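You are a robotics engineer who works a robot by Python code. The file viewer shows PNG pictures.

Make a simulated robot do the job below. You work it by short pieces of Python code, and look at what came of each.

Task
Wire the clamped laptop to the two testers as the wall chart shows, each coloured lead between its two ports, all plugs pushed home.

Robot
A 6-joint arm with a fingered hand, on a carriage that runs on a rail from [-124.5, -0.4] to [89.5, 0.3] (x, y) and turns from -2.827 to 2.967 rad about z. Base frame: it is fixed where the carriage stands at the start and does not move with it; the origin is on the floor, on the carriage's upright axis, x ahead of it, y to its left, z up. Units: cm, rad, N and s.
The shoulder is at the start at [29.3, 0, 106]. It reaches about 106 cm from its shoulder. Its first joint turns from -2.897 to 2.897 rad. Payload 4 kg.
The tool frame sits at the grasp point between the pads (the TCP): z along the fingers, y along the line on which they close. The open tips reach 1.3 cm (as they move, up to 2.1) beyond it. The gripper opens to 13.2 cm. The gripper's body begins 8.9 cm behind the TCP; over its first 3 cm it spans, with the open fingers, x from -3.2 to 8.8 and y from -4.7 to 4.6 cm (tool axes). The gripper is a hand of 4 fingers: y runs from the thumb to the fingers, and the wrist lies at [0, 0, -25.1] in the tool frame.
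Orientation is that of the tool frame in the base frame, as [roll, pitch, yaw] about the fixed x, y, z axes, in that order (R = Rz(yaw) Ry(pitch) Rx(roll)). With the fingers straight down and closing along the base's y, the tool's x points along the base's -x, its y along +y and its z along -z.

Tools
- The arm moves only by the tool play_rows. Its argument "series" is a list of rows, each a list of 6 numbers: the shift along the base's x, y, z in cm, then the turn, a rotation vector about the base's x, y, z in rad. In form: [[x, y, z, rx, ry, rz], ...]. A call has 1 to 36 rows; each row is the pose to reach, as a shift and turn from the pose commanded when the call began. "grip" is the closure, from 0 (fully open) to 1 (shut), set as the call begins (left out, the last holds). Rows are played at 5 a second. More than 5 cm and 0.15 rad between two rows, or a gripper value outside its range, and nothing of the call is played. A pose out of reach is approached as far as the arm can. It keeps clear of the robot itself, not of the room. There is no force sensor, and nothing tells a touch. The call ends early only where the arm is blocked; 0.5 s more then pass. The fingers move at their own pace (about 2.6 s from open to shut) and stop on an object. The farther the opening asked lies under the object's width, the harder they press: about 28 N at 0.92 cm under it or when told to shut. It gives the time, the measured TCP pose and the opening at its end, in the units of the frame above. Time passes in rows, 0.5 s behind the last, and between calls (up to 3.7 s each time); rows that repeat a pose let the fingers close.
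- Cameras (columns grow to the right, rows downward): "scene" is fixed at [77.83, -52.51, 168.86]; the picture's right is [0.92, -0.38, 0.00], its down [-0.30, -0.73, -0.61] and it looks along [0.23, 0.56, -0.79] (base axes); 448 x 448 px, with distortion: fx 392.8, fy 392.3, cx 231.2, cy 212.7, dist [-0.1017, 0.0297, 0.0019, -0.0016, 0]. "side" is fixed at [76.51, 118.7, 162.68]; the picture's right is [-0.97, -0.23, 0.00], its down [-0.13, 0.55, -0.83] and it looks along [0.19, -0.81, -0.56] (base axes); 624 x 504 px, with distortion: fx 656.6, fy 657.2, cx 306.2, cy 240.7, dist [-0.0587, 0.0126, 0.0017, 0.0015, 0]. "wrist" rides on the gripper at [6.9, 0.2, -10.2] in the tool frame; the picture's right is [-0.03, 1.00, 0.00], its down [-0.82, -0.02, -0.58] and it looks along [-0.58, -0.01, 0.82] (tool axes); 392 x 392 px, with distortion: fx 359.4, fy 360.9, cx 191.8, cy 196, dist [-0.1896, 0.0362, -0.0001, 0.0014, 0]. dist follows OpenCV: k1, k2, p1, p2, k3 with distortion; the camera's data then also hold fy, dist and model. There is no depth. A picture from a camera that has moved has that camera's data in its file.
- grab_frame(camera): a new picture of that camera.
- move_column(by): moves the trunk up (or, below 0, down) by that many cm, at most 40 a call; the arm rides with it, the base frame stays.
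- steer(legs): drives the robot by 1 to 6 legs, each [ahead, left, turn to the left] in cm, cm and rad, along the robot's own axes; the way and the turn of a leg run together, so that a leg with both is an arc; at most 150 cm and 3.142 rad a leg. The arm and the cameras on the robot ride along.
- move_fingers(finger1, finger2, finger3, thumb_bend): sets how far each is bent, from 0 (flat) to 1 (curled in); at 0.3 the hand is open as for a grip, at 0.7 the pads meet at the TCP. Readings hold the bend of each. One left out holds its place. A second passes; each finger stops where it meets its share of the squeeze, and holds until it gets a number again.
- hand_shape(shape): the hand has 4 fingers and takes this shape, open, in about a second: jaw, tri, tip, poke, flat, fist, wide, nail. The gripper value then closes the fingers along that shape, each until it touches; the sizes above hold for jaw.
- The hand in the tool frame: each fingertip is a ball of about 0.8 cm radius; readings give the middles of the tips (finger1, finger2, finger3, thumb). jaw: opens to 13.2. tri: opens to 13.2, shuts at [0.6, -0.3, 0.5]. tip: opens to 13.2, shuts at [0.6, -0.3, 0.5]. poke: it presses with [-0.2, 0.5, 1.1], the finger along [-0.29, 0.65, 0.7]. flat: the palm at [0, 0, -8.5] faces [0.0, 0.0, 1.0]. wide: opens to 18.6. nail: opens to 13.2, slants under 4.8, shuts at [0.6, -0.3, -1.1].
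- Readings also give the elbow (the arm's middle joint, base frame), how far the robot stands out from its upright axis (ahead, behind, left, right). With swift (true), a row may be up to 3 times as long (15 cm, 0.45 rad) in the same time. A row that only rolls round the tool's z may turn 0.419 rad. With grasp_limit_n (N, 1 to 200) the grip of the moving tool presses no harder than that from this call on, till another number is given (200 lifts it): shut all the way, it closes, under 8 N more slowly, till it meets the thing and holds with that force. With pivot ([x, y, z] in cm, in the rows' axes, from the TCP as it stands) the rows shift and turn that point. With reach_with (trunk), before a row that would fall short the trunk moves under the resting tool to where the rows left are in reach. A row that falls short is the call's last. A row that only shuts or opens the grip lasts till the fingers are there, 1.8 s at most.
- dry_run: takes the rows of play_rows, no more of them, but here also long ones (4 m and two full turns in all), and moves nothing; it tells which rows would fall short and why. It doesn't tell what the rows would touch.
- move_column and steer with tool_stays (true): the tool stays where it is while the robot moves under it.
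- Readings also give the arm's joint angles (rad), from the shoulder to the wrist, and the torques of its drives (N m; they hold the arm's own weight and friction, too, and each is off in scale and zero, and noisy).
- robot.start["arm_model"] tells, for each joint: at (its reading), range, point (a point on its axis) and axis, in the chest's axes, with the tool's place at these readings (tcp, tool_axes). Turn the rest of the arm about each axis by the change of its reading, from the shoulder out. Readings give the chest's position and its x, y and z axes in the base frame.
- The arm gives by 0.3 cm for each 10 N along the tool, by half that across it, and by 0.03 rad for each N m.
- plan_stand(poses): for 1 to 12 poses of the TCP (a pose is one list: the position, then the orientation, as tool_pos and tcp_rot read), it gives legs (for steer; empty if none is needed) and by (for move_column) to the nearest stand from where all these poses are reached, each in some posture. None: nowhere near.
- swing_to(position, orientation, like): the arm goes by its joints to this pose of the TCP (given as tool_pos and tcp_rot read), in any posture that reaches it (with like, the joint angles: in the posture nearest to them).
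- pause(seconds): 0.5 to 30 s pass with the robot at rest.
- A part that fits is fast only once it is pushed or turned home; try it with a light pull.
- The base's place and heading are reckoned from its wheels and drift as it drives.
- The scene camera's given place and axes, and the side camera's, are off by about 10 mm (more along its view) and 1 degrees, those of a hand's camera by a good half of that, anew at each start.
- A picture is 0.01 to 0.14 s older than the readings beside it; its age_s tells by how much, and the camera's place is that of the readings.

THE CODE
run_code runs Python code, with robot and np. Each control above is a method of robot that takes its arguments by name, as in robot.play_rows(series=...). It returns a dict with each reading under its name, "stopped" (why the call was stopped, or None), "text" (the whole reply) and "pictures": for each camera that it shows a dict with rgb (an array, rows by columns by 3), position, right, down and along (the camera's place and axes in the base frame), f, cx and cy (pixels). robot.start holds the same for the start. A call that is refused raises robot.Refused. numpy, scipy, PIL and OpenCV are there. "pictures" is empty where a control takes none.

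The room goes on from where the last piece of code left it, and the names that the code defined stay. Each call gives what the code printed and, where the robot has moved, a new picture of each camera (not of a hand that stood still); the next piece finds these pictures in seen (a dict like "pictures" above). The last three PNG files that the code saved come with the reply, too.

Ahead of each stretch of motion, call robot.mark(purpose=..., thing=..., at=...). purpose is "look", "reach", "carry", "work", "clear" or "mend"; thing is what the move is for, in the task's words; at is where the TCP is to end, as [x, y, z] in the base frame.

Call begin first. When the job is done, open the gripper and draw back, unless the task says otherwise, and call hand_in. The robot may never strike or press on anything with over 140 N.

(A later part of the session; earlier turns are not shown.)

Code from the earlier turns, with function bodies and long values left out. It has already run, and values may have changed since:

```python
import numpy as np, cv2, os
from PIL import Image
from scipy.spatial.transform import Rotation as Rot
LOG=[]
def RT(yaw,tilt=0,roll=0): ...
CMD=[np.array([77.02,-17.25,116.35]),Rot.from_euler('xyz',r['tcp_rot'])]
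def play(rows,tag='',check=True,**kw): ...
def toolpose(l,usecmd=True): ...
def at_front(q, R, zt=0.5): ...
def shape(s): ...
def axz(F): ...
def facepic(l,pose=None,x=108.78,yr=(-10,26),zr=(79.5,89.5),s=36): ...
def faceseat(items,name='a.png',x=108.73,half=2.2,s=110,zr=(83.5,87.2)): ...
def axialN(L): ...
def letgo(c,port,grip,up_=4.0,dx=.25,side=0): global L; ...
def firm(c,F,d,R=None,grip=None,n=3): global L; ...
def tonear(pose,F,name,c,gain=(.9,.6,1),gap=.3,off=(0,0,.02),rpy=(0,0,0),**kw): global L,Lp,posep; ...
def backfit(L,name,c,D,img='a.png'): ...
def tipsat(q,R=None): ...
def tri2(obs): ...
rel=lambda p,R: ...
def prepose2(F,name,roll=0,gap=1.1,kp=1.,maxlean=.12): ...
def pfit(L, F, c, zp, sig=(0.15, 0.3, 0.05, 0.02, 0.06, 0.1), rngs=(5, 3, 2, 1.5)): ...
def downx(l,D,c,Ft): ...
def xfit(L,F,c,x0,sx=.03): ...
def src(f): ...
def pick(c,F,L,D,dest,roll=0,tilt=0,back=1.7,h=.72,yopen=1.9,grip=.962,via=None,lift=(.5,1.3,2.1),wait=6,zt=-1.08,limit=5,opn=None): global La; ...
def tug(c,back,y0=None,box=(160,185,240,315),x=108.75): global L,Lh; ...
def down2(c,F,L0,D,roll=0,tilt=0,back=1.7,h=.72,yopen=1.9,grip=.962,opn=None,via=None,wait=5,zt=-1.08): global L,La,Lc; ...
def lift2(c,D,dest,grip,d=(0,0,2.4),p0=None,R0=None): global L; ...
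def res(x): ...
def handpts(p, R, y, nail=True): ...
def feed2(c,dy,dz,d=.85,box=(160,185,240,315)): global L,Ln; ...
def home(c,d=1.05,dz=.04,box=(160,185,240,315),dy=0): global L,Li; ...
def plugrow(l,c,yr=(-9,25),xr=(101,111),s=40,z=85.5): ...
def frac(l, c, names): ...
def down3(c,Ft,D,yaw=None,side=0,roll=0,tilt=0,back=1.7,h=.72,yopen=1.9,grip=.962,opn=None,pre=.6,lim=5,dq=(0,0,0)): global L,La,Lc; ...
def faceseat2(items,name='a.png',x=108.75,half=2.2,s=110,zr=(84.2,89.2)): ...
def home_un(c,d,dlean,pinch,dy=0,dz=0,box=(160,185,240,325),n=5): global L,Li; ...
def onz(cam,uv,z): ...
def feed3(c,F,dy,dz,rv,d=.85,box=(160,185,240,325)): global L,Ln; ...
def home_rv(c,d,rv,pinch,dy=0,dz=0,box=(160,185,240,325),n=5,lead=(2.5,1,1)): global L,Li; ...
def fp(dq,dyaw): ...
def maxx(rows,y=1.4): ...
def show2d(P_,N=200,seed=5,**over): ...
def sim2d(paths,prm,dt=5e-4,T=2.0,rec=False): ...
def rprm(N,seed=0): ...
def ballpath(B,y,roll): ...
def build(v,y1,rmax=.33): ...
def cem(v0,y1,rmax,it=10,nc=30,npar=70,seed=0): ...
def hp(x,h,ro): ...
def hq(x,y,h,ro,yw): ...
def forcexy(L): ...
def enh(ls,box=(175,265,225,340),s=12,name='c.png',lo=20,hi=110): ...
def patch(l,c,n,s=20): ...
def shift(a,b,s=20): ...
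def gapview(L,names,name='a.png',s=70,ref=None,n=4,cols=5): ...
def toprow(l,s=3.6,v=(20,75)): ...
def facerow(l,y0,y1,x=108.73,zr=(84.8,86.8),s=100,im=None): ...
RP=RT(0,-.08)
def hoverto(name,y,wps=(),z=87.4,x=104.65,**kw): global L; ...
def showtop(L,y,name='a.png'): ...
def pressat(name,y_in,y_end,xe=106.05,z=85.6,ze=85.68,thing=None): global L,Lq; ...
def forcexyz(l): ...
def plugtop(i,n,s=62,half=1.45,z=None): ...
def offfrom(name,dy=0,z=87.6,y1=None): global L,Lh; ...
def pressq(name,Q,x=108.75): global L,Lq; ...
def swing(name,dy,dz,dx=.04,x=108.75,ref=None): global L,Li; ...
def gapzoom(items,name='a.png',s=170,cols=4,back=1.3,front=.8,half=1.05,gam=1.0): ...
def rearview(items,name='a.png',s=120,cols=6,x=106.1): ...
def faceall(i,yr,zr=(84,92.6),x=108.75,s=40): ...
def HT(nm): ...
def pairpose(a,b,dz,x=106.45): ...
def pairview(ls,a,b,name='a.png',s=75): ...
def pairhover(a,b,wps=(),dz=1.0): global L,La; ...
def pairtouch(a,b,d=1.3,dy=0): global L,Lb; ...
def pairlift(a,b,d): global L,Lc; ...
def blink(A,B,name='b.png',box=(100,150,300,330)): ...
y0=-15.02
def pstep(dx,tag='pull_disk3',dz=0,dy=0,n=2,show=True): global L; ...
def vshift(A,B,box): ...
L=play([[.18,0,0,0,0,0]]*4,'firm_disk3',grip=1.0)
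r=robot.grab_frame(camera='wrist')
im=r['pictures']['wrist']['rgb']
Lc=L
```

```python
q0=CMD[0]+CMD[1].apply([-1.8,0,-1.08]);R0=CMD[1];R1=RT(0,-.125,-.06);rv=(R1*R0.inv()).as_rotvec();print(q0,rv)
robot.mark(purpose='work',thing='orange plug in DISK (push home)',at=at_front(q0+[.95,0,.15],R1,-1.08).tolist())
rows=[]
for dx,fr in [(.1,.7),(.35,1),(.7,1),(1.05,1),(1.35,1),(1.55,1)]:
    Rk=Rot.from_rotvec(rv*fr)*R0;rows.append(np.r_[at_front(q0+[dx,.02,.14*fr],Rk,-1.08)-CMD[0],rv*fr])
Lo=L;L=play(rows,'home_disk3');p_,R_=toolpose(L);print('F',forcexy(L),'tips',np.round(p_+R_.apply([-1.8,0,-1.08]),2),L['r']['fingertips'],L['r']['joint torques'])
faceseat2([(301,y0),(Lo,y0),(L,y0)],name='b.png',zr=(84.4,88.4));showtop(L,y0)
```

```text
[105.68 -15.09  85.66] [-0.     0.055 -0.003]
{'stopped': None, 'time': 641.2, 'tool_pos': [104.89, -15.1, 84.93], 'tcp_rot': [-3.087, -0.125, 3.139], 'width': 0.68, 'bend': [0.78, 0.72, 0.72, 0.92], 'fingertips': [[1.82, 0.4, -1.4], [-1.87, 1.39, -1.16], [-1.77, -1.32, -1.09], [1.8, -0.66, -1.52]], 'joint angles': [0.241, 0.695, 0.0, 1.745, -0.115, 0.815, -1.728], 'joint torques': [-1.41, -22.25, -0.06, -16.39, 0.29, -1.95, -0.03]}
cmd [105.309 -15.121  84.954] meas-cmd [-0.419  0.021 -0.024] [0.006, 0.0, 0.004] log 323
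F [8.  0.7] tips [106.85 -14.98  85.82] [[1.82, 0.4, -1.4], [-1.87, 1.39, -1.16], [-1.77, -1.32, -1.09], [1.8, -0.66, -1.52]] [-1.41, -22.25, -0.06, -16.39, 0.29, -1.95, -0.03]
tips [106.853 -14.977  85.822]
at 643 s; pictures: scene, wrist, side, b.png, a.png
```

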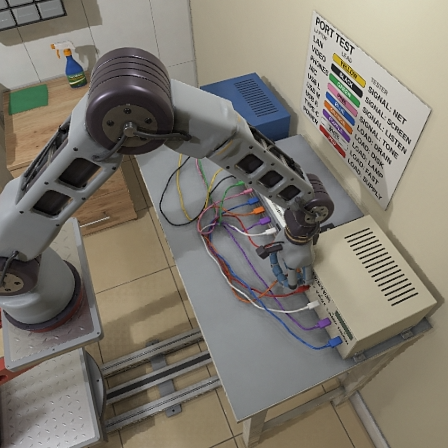

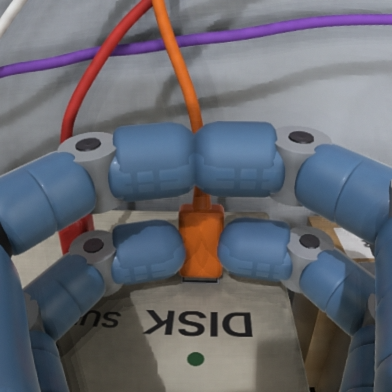

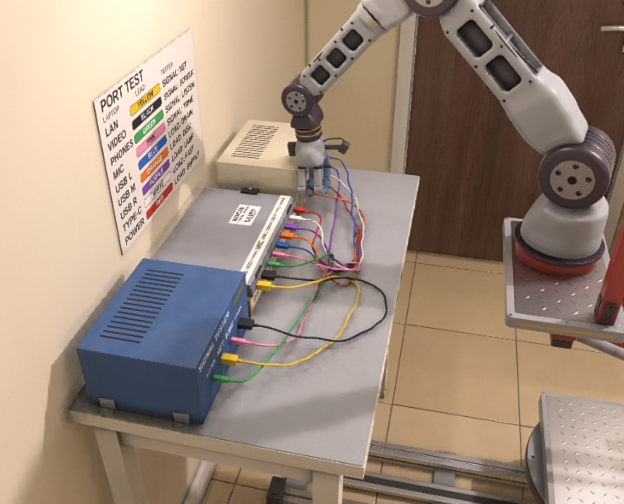

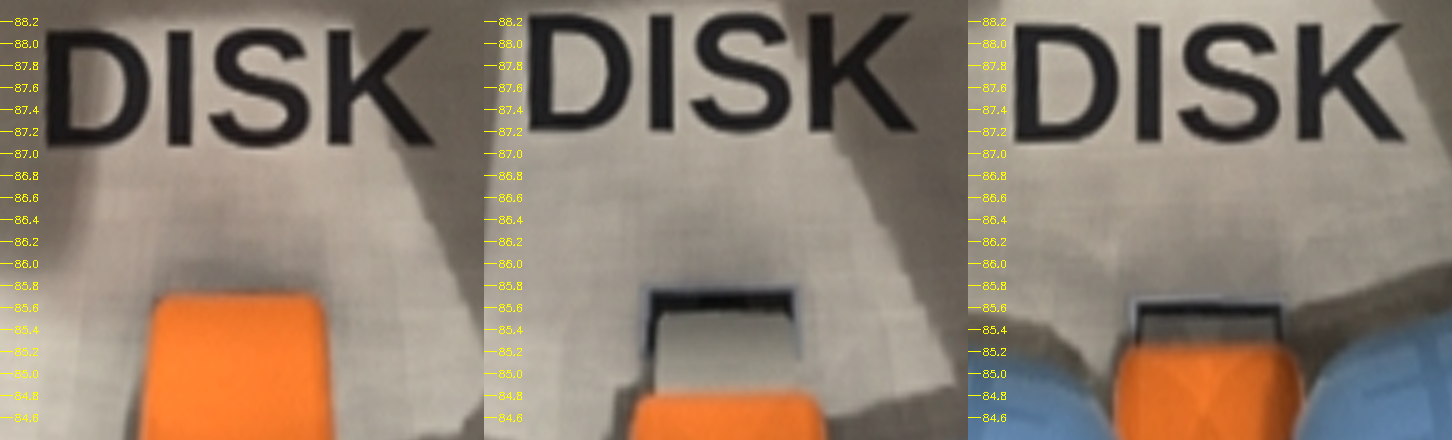

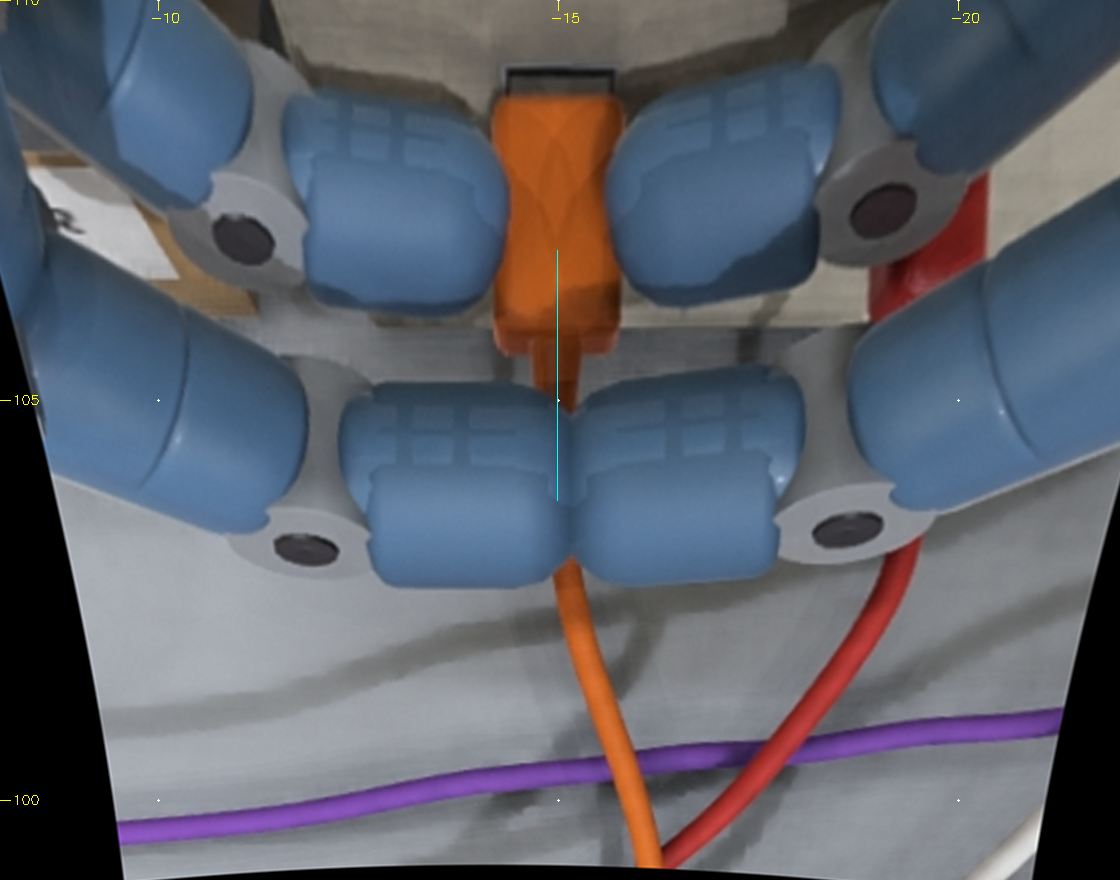

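```python
Lf=L
robot.mark(purpose='mend',thing='orange plug in DISK (press home from behind)',at=at_front([104.3,-15.06,87.2],RP,-1.08).tolist())
ph=at_front([104.3,-15.06,87.2],RP,-1.08);rv=(RP*CMD[1].inv()).as_rotvec()
rows=np.vstack([[-.36,0,.02,0,0,0],[-.4,0,.15,0,0,0],[-.45,0,.8,0,0,0],np.r_[(ph-CMD[0])*[.55,.5,1.05],rv*.5],np.r_[ph-CMD[0],rv]])
L=play(rows,'hover_disk4',grip=.865);print(forcexy(L),L['r']['fingertips']);showtop(L,y0);faceseat2([(301,y0),(Lf,y0),(L,y0)],name='b.png',zr=(84.4,88.4))
```

```text
{'stopped': None, 'time': 645.5, 'tool_pos': [102.3, -15.06, 86.17], 'tcp_rot': [3.139, -0.078, -3.138], 'width': 1.76, 'bend': [0.71, 0.7, 0.7, 0.54], 'fingertips': [[1.86, 1.73, -1.09], [-1.78, 1.67, -1.13], [-1.77, -1.76, -0.96], [1.81, -1.7, -1.12]], 'joint angles': [0.283, 0.616, 0.0, 1.854, -0.031, 0.747, -1.833], 'joint torques': [-0.56, -20.04, -0.15, -9.81, -0.04, 0.03, 0.07]}
cmd [102.419 -15.06   86.267] meas-cmd [-0.119  0.    -0.097] [0.003, -0.002, 0.003] log 324
[0.2 1.1] [[1.86, 1.73, -1.09], [-1.78, 1.67, -1.13], [-1.77, -1.76, -0.96], [1.81, -1.7, -1.12]]
tips [104.265 -14.988  87.169]
at 645 s; pictures: scene, wrist, side, a.png, b.png
```

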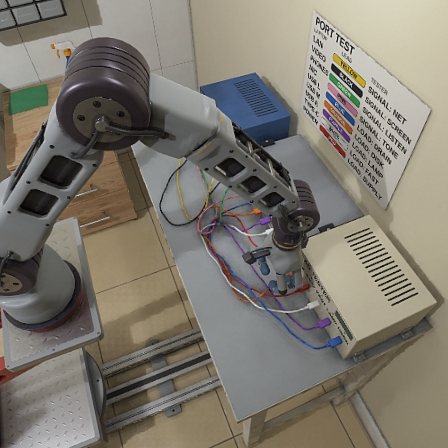

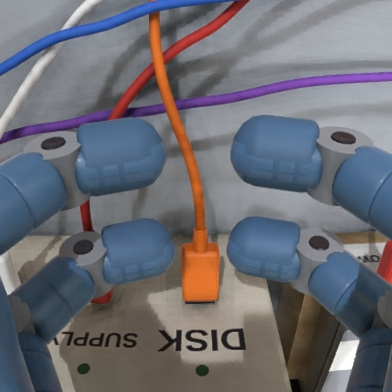

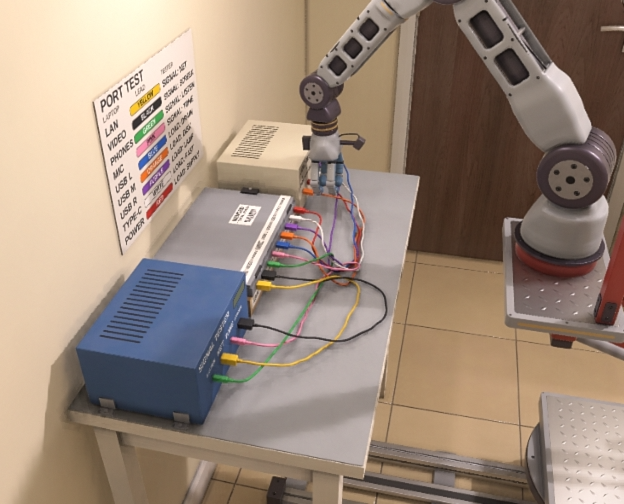

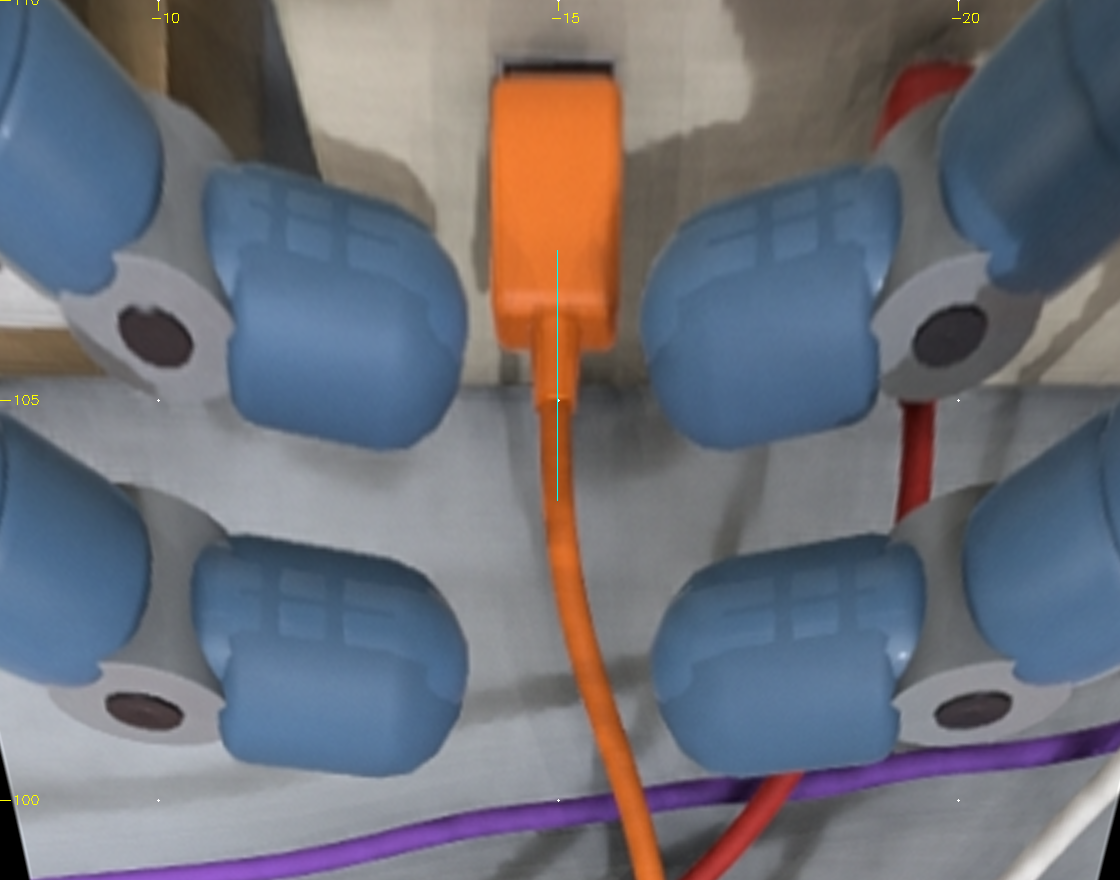

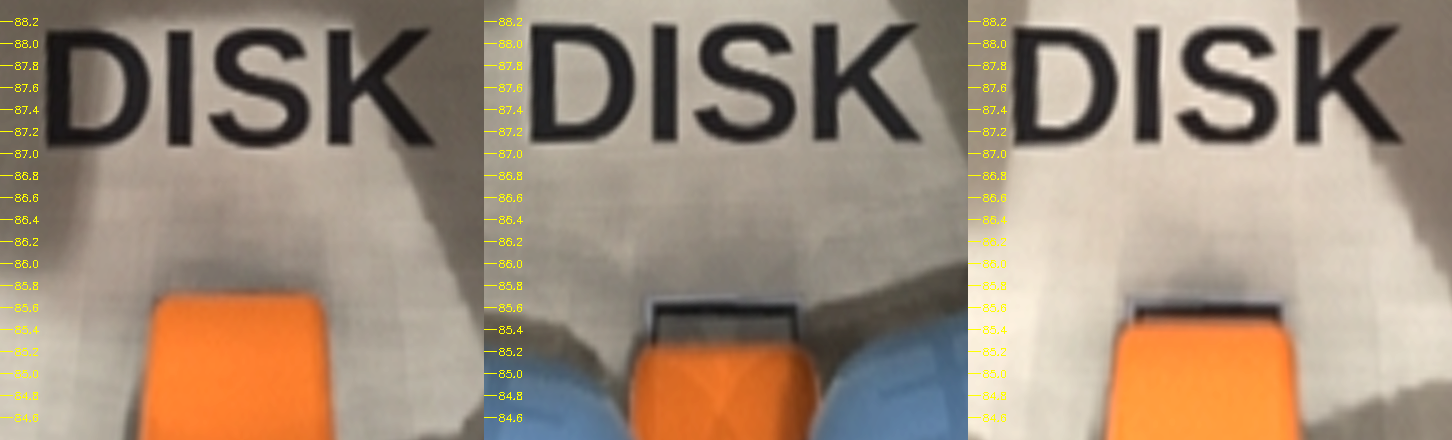

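```python
Lq=L;R=CMD[1]
Q=[(104.35,-15.04,86.6),(104.5,-15.04,85.75),(104.85,-15.05,85.42),(105.3,-15.06,85.42),(105.7,-15.08,85.56),(106.1,-15.08,85.7)]
robot.mark(purpose='work',thing='orange plug in DISK (press home)',at=at_front([105.58,y0,85.6],R,-1.08).tolist())
L=play([np.r_[at_front(q,R,-1.08)-CMD[0],0,0,0] for q in Q],'press_disk4',grip=.971);p_,R_=toolpose(L);print(forcexy(L),p_+R_.apply([-1.8,0,-1.08]),L['r']['fingertips'])
faceseat2([(301,y0),(Lq,y0),(L,y0)],name='b.png',zr=(84.4,88.4));showtop(L,y0)
```

```text
{'stopped': None, 'time': 647.0, 'tool_pos': [103.53, -15.01, 84.64], 'tcp_rot': [3.137, -0.082, -3.14], 'width': 0.36, 'bend': [0.74, 0.74, 0.74, 0.6], 'fingertips': [[1.76, 0.99, -1.05], [-1.79, 1.07, -1.12], [-1.89, -1.0, -1.13], [1.92, -1.06, -1.15]], 'joint angles': [0.276, 0.665, 0.0, 1.81, -0.03, 0.747, -1.827], 'joint torques': [-2.17, -23.69, -0.19, -20.06, 0.62, -3.3, 0.01]}
cmd [104.219 -15.08   84.767] meas-cmd [-0.689  0.07  -0.127] [0.005, 0.002, 0.001] log 325
[13.5  0.4] [105.451 -14.98   85.683] [[1.76, 0.99, -1.05], [-1.79, 1.07, -1.12], [-1.89, -1.0, -1.13], [1.92, -1.06, -1.15]]
tips [105.451 -14.98   85.683]
at 647 s; pictures: scene, wrist, side, b.png, a.png
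```

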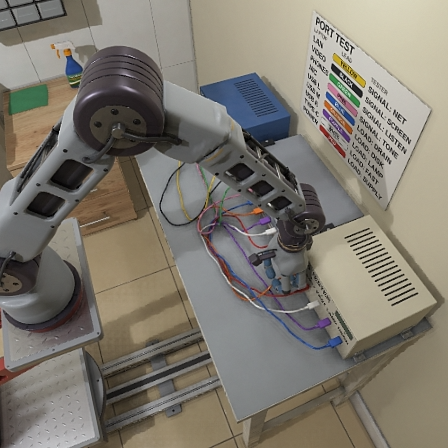

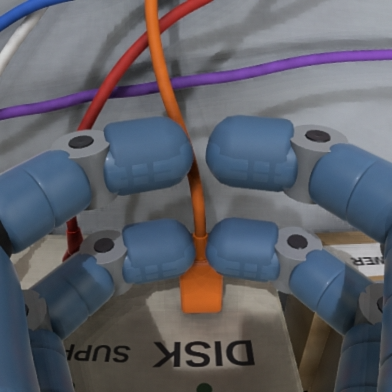

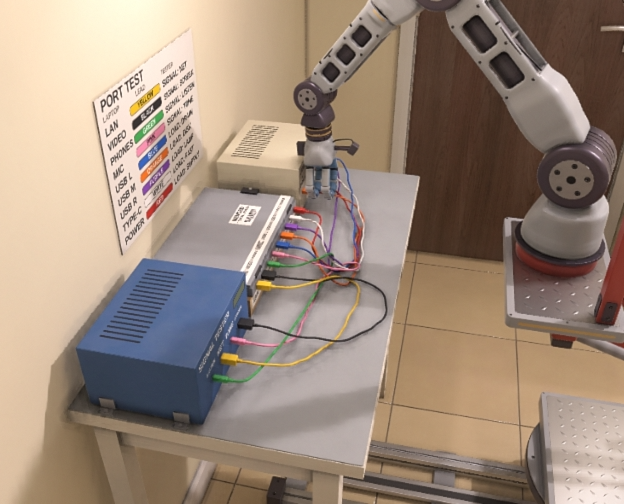

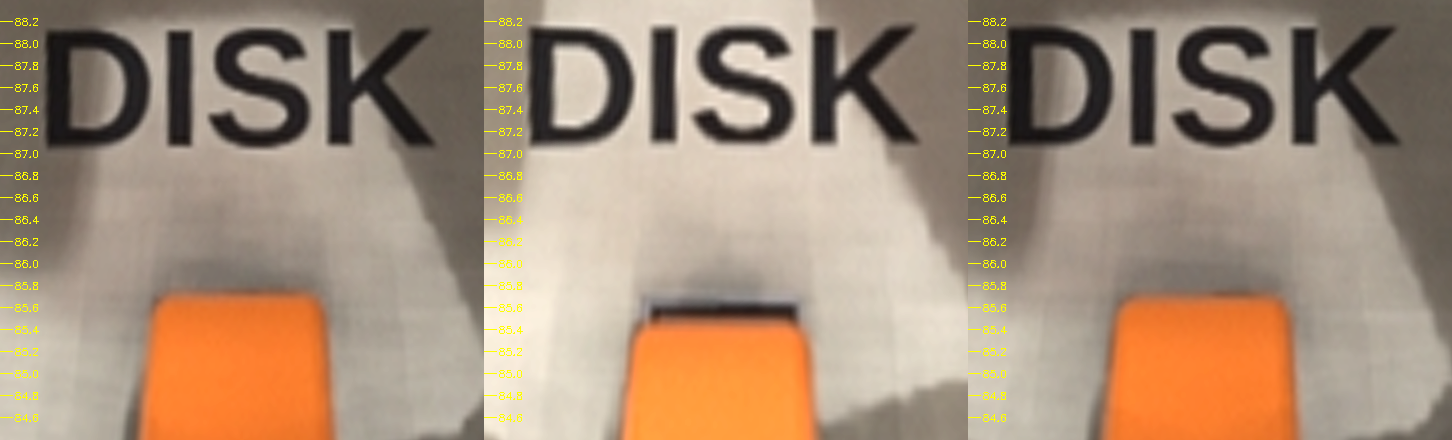

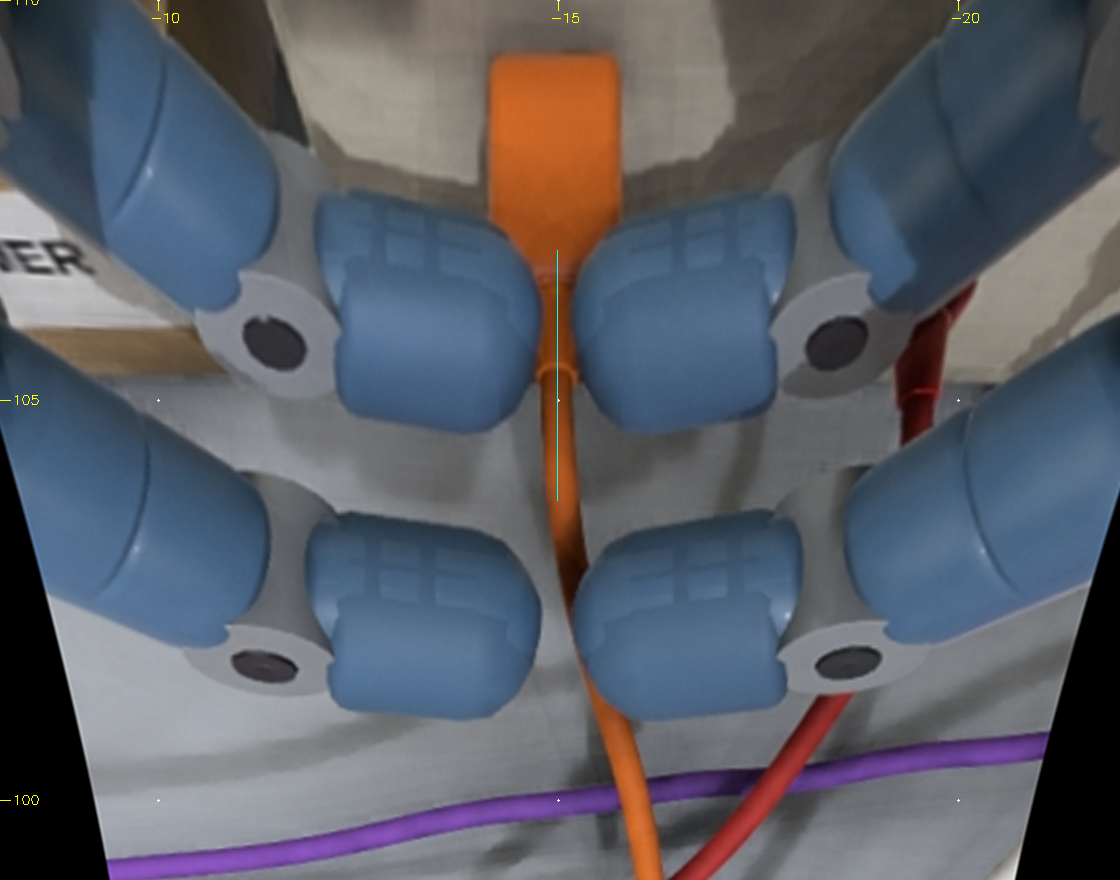

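```python
swing('DISK',0,.14,dx=-.02,ref=301)
```

```text
{'stopped': None, 'time': 647.8, 'tool_pos': [103.71, -14.99, 84.83], 'tcp_rot': [3.137, -0.082, -3.14], 'width': 0.38, 'bend': [0.74, 0.73, 0.73, 0.6], 'fingertips': [[1.76, 0.99, -1.05], [-1.74, 1.19, -0.95], [-1.82, -1.09, -1.0], [1.92, -1.06, -1.15]], 'joint angles': [0.276, 0.663, 0.0, 1.812, -0.028, 0.745, -1.826], 'joint torques': [-2.8, -23.05, -0.3, -19.46, 0.36, -2.65, -0.08]}
cmd [104.199 -15.08   84.907] meas-cmd [-0.489  0.09  -0.077] [0.005, 0.002, 0.001] log 326
[11.4  2.2] [105.507 -14.928  85.805]
tips [105.507 -14.928  85.805]
at 648 s; pictures: scene, wrist, side, b.png, a.png
```

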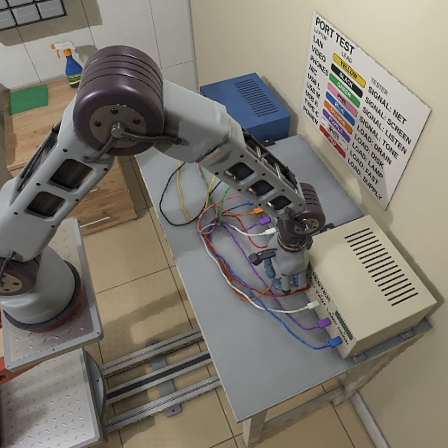

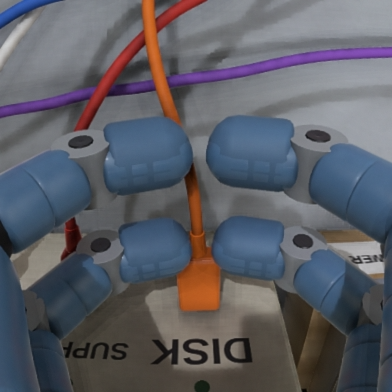

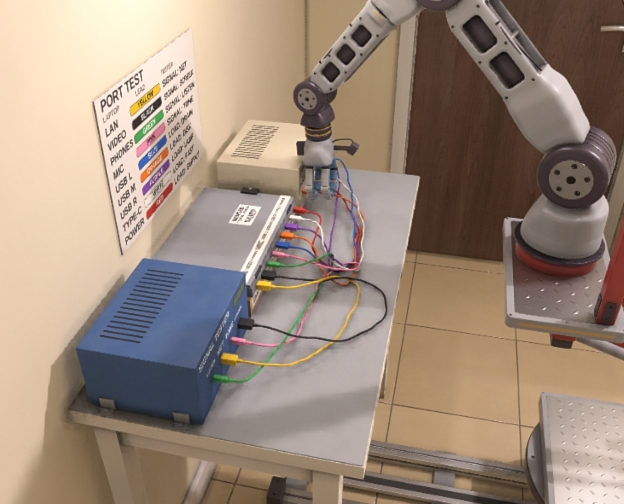

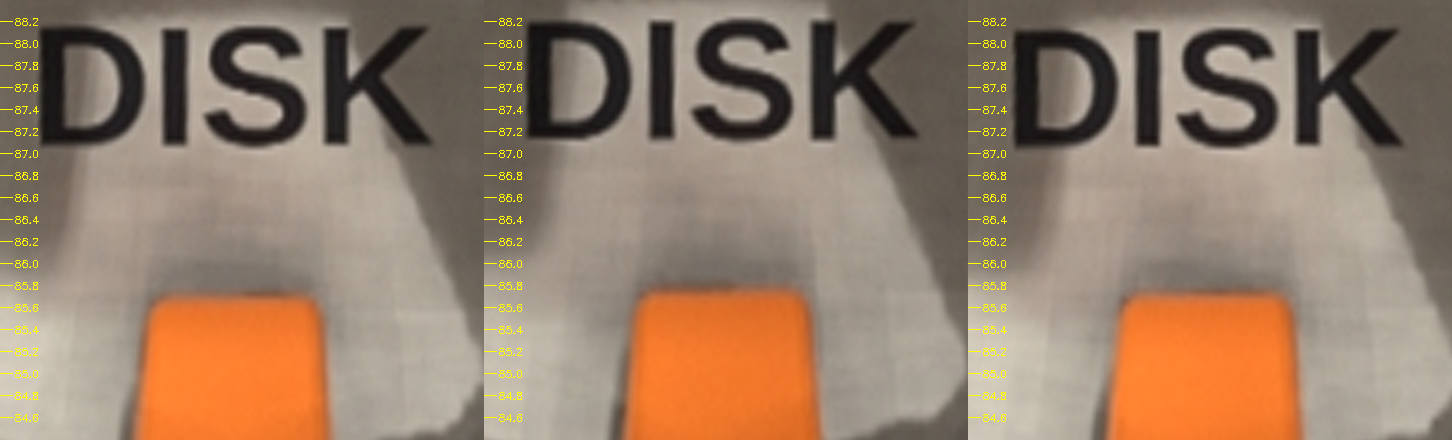

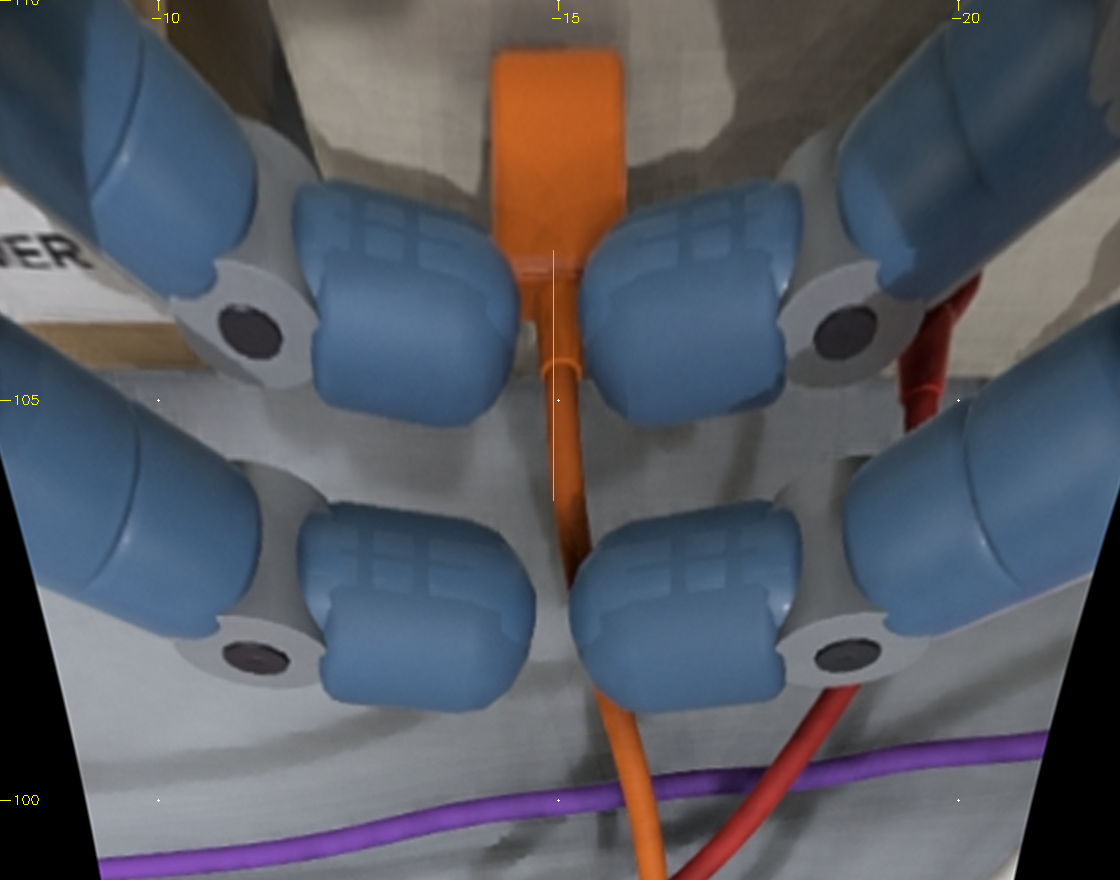

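```python
Lh=L;R=CMD[1]
Q=[(105.7,-15.08,85.8),(105.3,-15.06,85.7),(105.1,-14.95,85.55),(105.1,-14.68,85.55)]
robot.mark(purpose='work',thing='orange plug in DISK (check that it is fast)',at=at_front(Q[-1],R,-1.08).tolist())
L=play([np.r_[at_front(q,R,-1.08)-CMD[0],0,0,0] for q in Q],'nudge_disk4');p_,R_=toolpose(L);print(forcexy(L),p_+R_.apply([-1.8,0,-1.08]),L['r']['fingertips'])
faceseat2([(Lh,y0),(L,y0)],name='b.png',zr=(84.4,88.4));showtop(L,y0)
```

```text
{'stopped': None, 'time': 649.0, 'tool_pos': [103.16, -14.76, 84.59], 'tcp_rot': [3.139, -0.078, -3.14], 'width': 0.39, 'bend': [0.74, 0.74, 0.73, 0.6], 'fingertips': [[1.76, 0.99, -1.05], [-1.74, 0.96, -1.06], [-1.82, -1.08, -1.11], [1.92, -1.06, -1.15]], 'joint angles': [0.272, 0.656, 0.0, 1.834, -0.03, 0.728, -1.822], 'joint torques': [-0.41, -20.49, -0.11, -8.6, 0.18, 0.25, -0.06]}
cmd [103.219 -14.68   84.617] meas-cmd [-0.059 -0.08  -0.027] [0.003, -0.002, 0.001] log 327
[-0.7  1. ] [105.059 -14.712  85.489] [[1.76, 0.99, -1.05], [-1.74, 0.96, -1.06], [-1.82, -1.08, -1.11], [1.92, -1.06, -1.15]]
tips [105.059 -14.712  85.489]
at 649 s; pictures: scene, wrist, side, b.png, a.png
```

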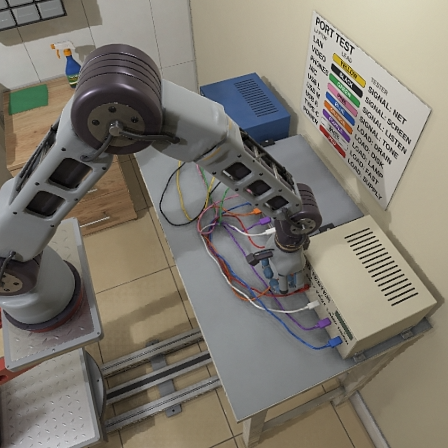

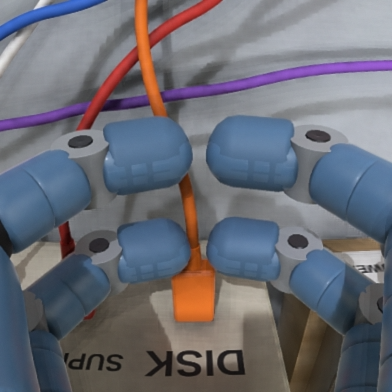

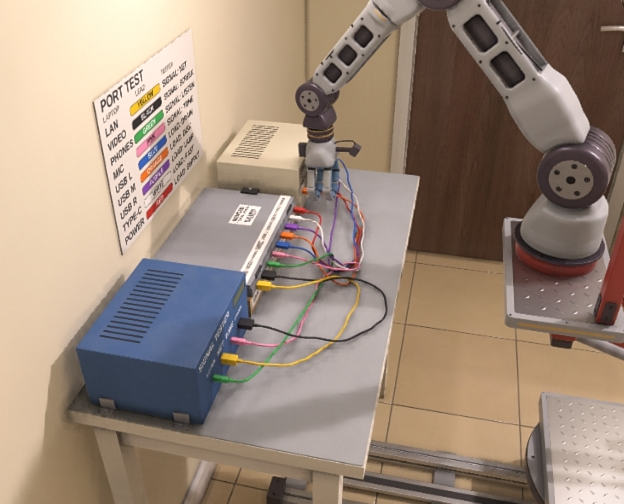

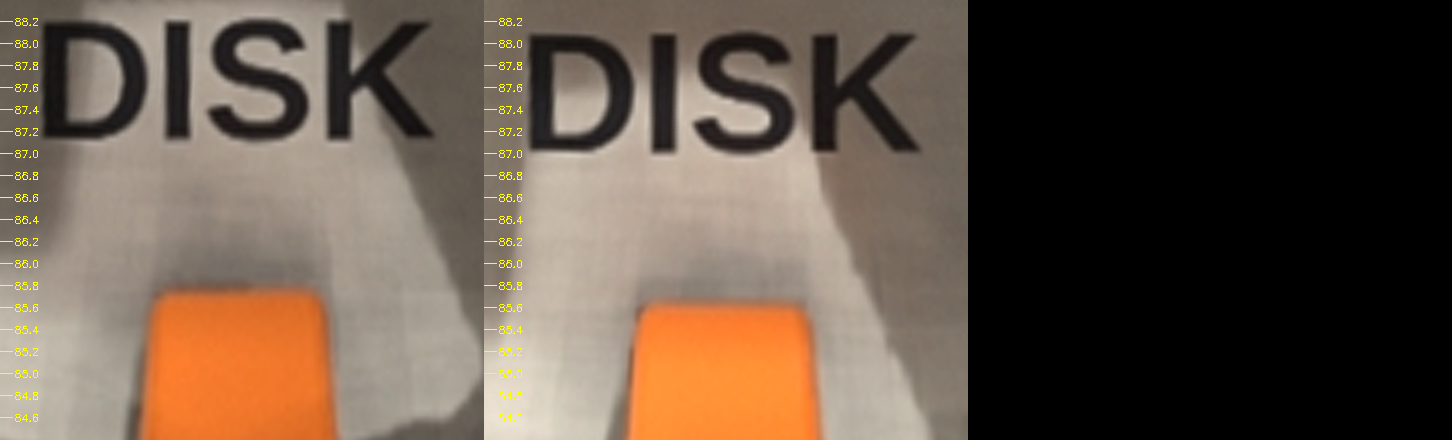

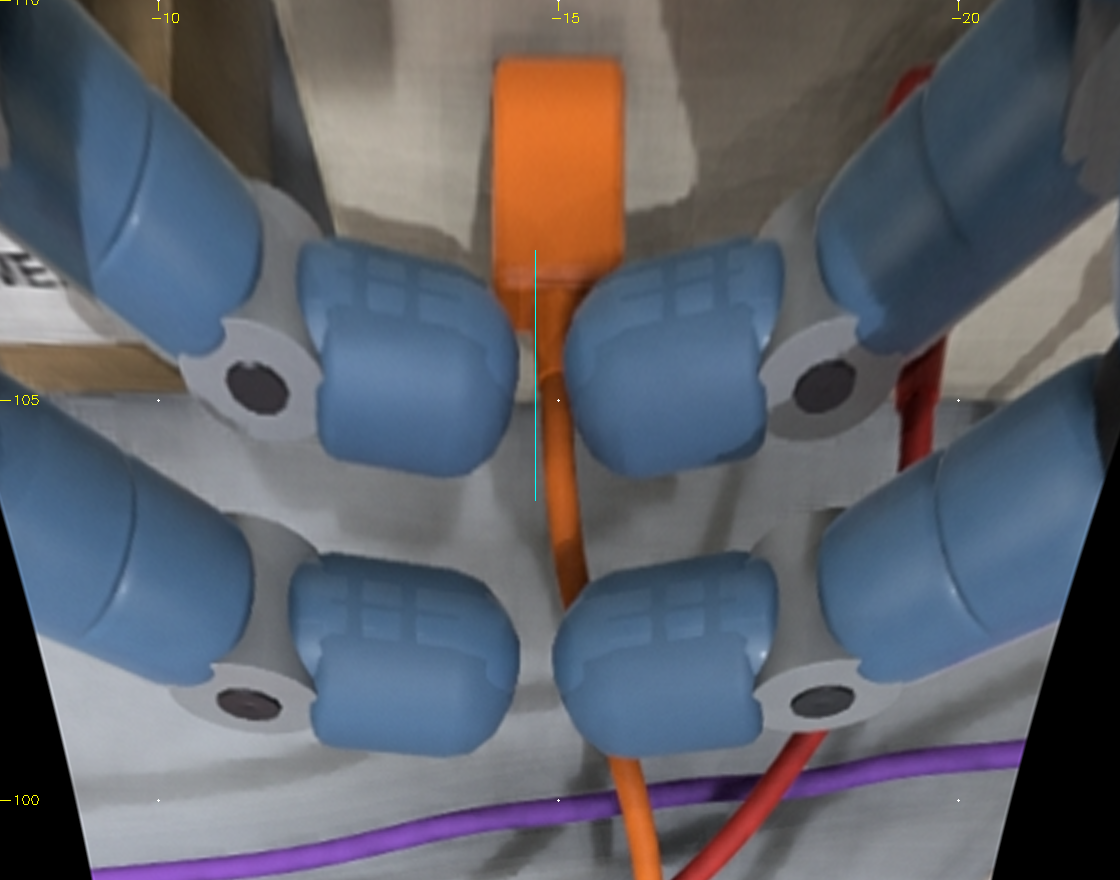

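```python
Ln=L;L=play([[0,.27,0,0,0,0]],'nudge_disk5');p_,R_=toolpose(L);print(forcexy(L),p_+R_.apply([-1.8,0,-1.08]),L['r']['fingertips'])
faceseat2([(Lh,y0),(Ln,y0),(L,y0)],name='b.png',zr=(84.4,88.4));showtop(L,y0)
```

```text
{'stopped': None, 'time': 649.5, 'tool_pos': [103.14, -14.46, 84.64], 'tcp_rot': [3.139, -0.079, 3.141], 'width': 0.38, 'bend': [0.74, 0.73, 0.73, 0.6], 'fingertips': [[1.76, 0.99, -1.05], [-1.74, 0.96, -1.06], [-1.88, -1.11, -1.03], [1.92, -1.06, -1.15]], 'joint angles': [0.269, 0.654, 0.0, 1.834, -0.03, 0.73, -1.817], 'joint torques': [-1.66, -20.99, -0.08, -8.58, 0.38, 0.02, -0.02]}
cmd [103.219 -14.41   84.617] meas-cmd [-0.079 -0.05   0.023] [0.003, -0.001, -0.001] log 328
[0.8 3. ] [105.068 -14.504  85.548] [[1.76, 0.99, -1.05], [-1.74, 0.96, -1.06], [-1.88, -1.11, -1.03], [1.92, -1.06, -1.15]]
tips [105.068 -14.504  85.548]
at 650 s; pictures: scene, wrist, side, b.png, a.png
```

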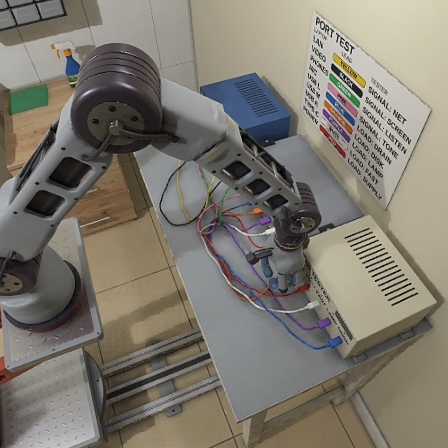

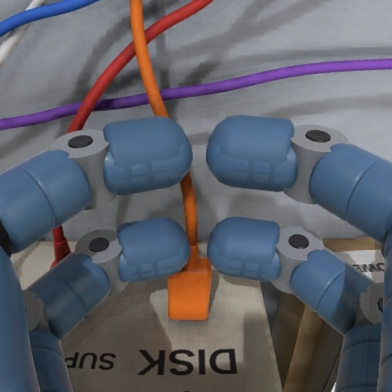

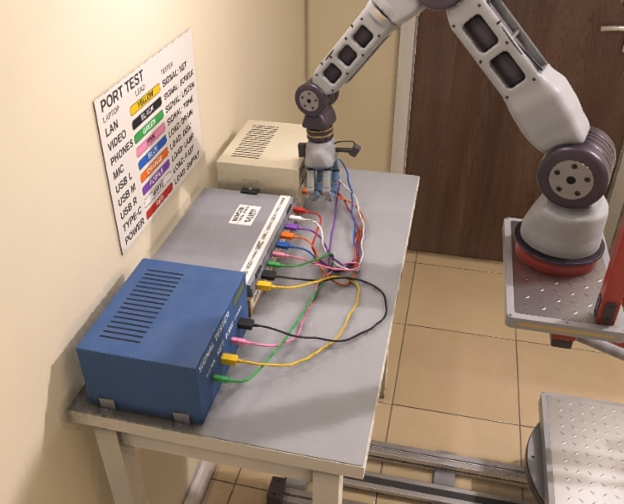

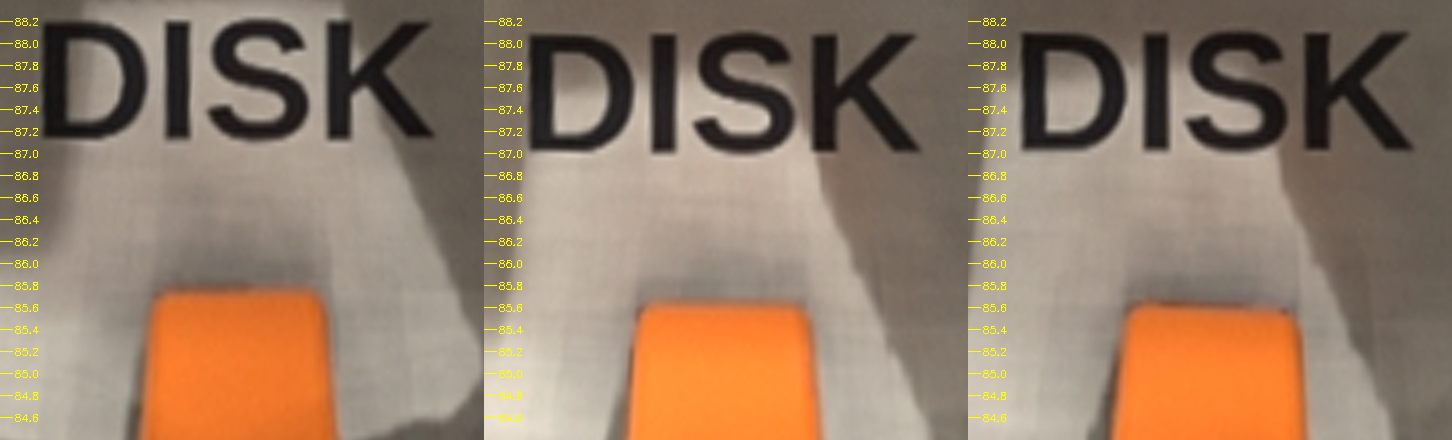

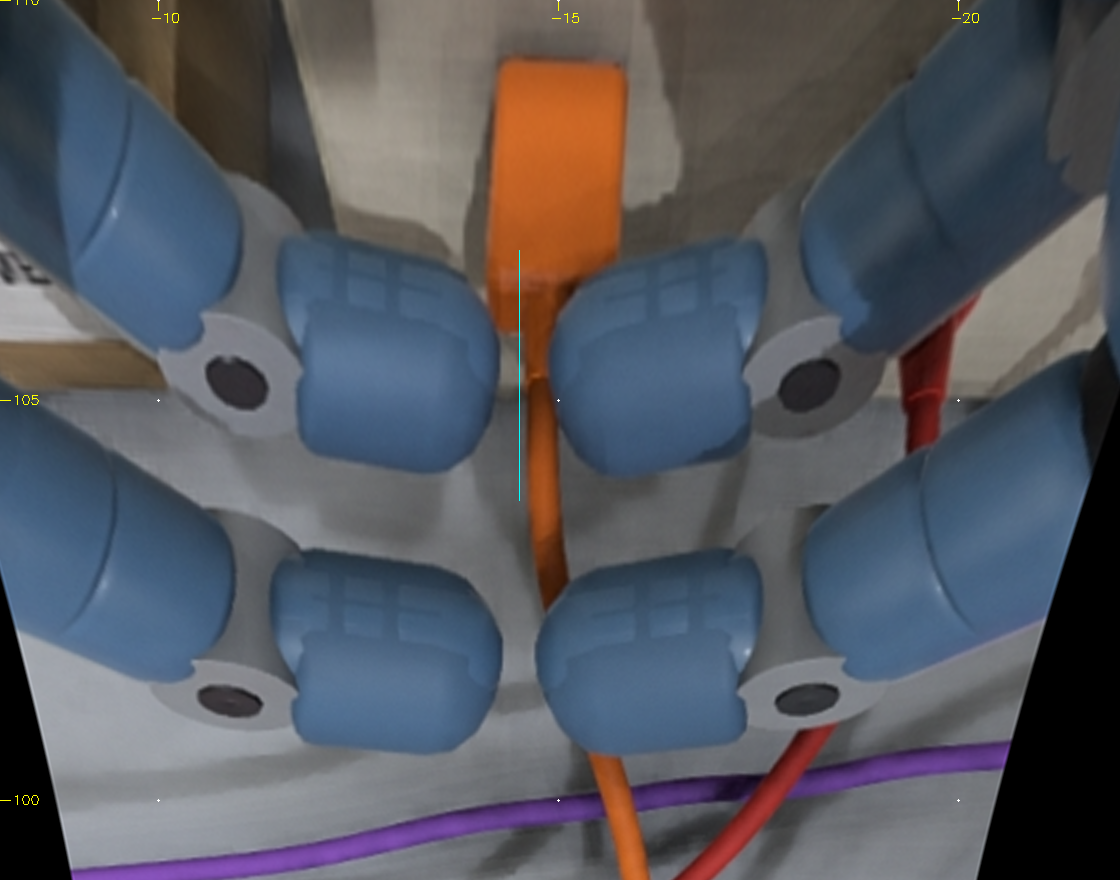

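```python
Ln2=L
robot.mark(purpose='clear',thing='orange plug in DISK',at=(CMD[0]+[-.25,-.3,1.3]).tolist())
L=play([[-.05,-.15,.35,0,0,0],[-.25,-.3,1.3,0,0,0]],'off_disk5');p_,R_=toolpose(L);print(forcexy(L),p_+R_.apply([-1.8,0,-1.08]),L['r']['fingertips'])
faceseat2([(Ln,y0),(Ln2,y0),(L,y0)],name='b.png',zr=(84.4,88.4));showtop(L,y0)
```

```text
{'stopped': None, 'time': 650.4, 'tool_pos': [102.98, -14.56, 85.91], 'tcp_rot': [3.139, -0.078, -3.14], 'width': 0.38, 'bend': [0.74, 0.73, 0.74, 0.6], 'fingertips': [[1.76, 0.99, -1.05], [-1.74, 0.96, -1.06], [-1.82, -0.77, -1.21], [1.92, -1.06, -1.15]], 'joint angles': [0.272, 0.628, 0.0, 1.84, -0.03, 0.75, -1.824], 'joint torques': [-0.21, -20.55, -0.28, -9.97, -0.03, 0.12, 0.04]}
cmd [102.969 -14.71   85.917] meas-cmd [ 0.011  0.15  -0.007] [0.003, -0.002, 0.001] log 329
[-0.3  0.5] [104.824 -14.597  86.847] [[1.76, 0.99, -1.05], [-1.74, 0.96, -1.06], [-1.82, -0.77, -1.21], [1.92, -1.06, -1.15]]
tips [104.824 -14.597  86.847]
at 650 s; pictures: scene, wrist, side, b.png, a.png
```

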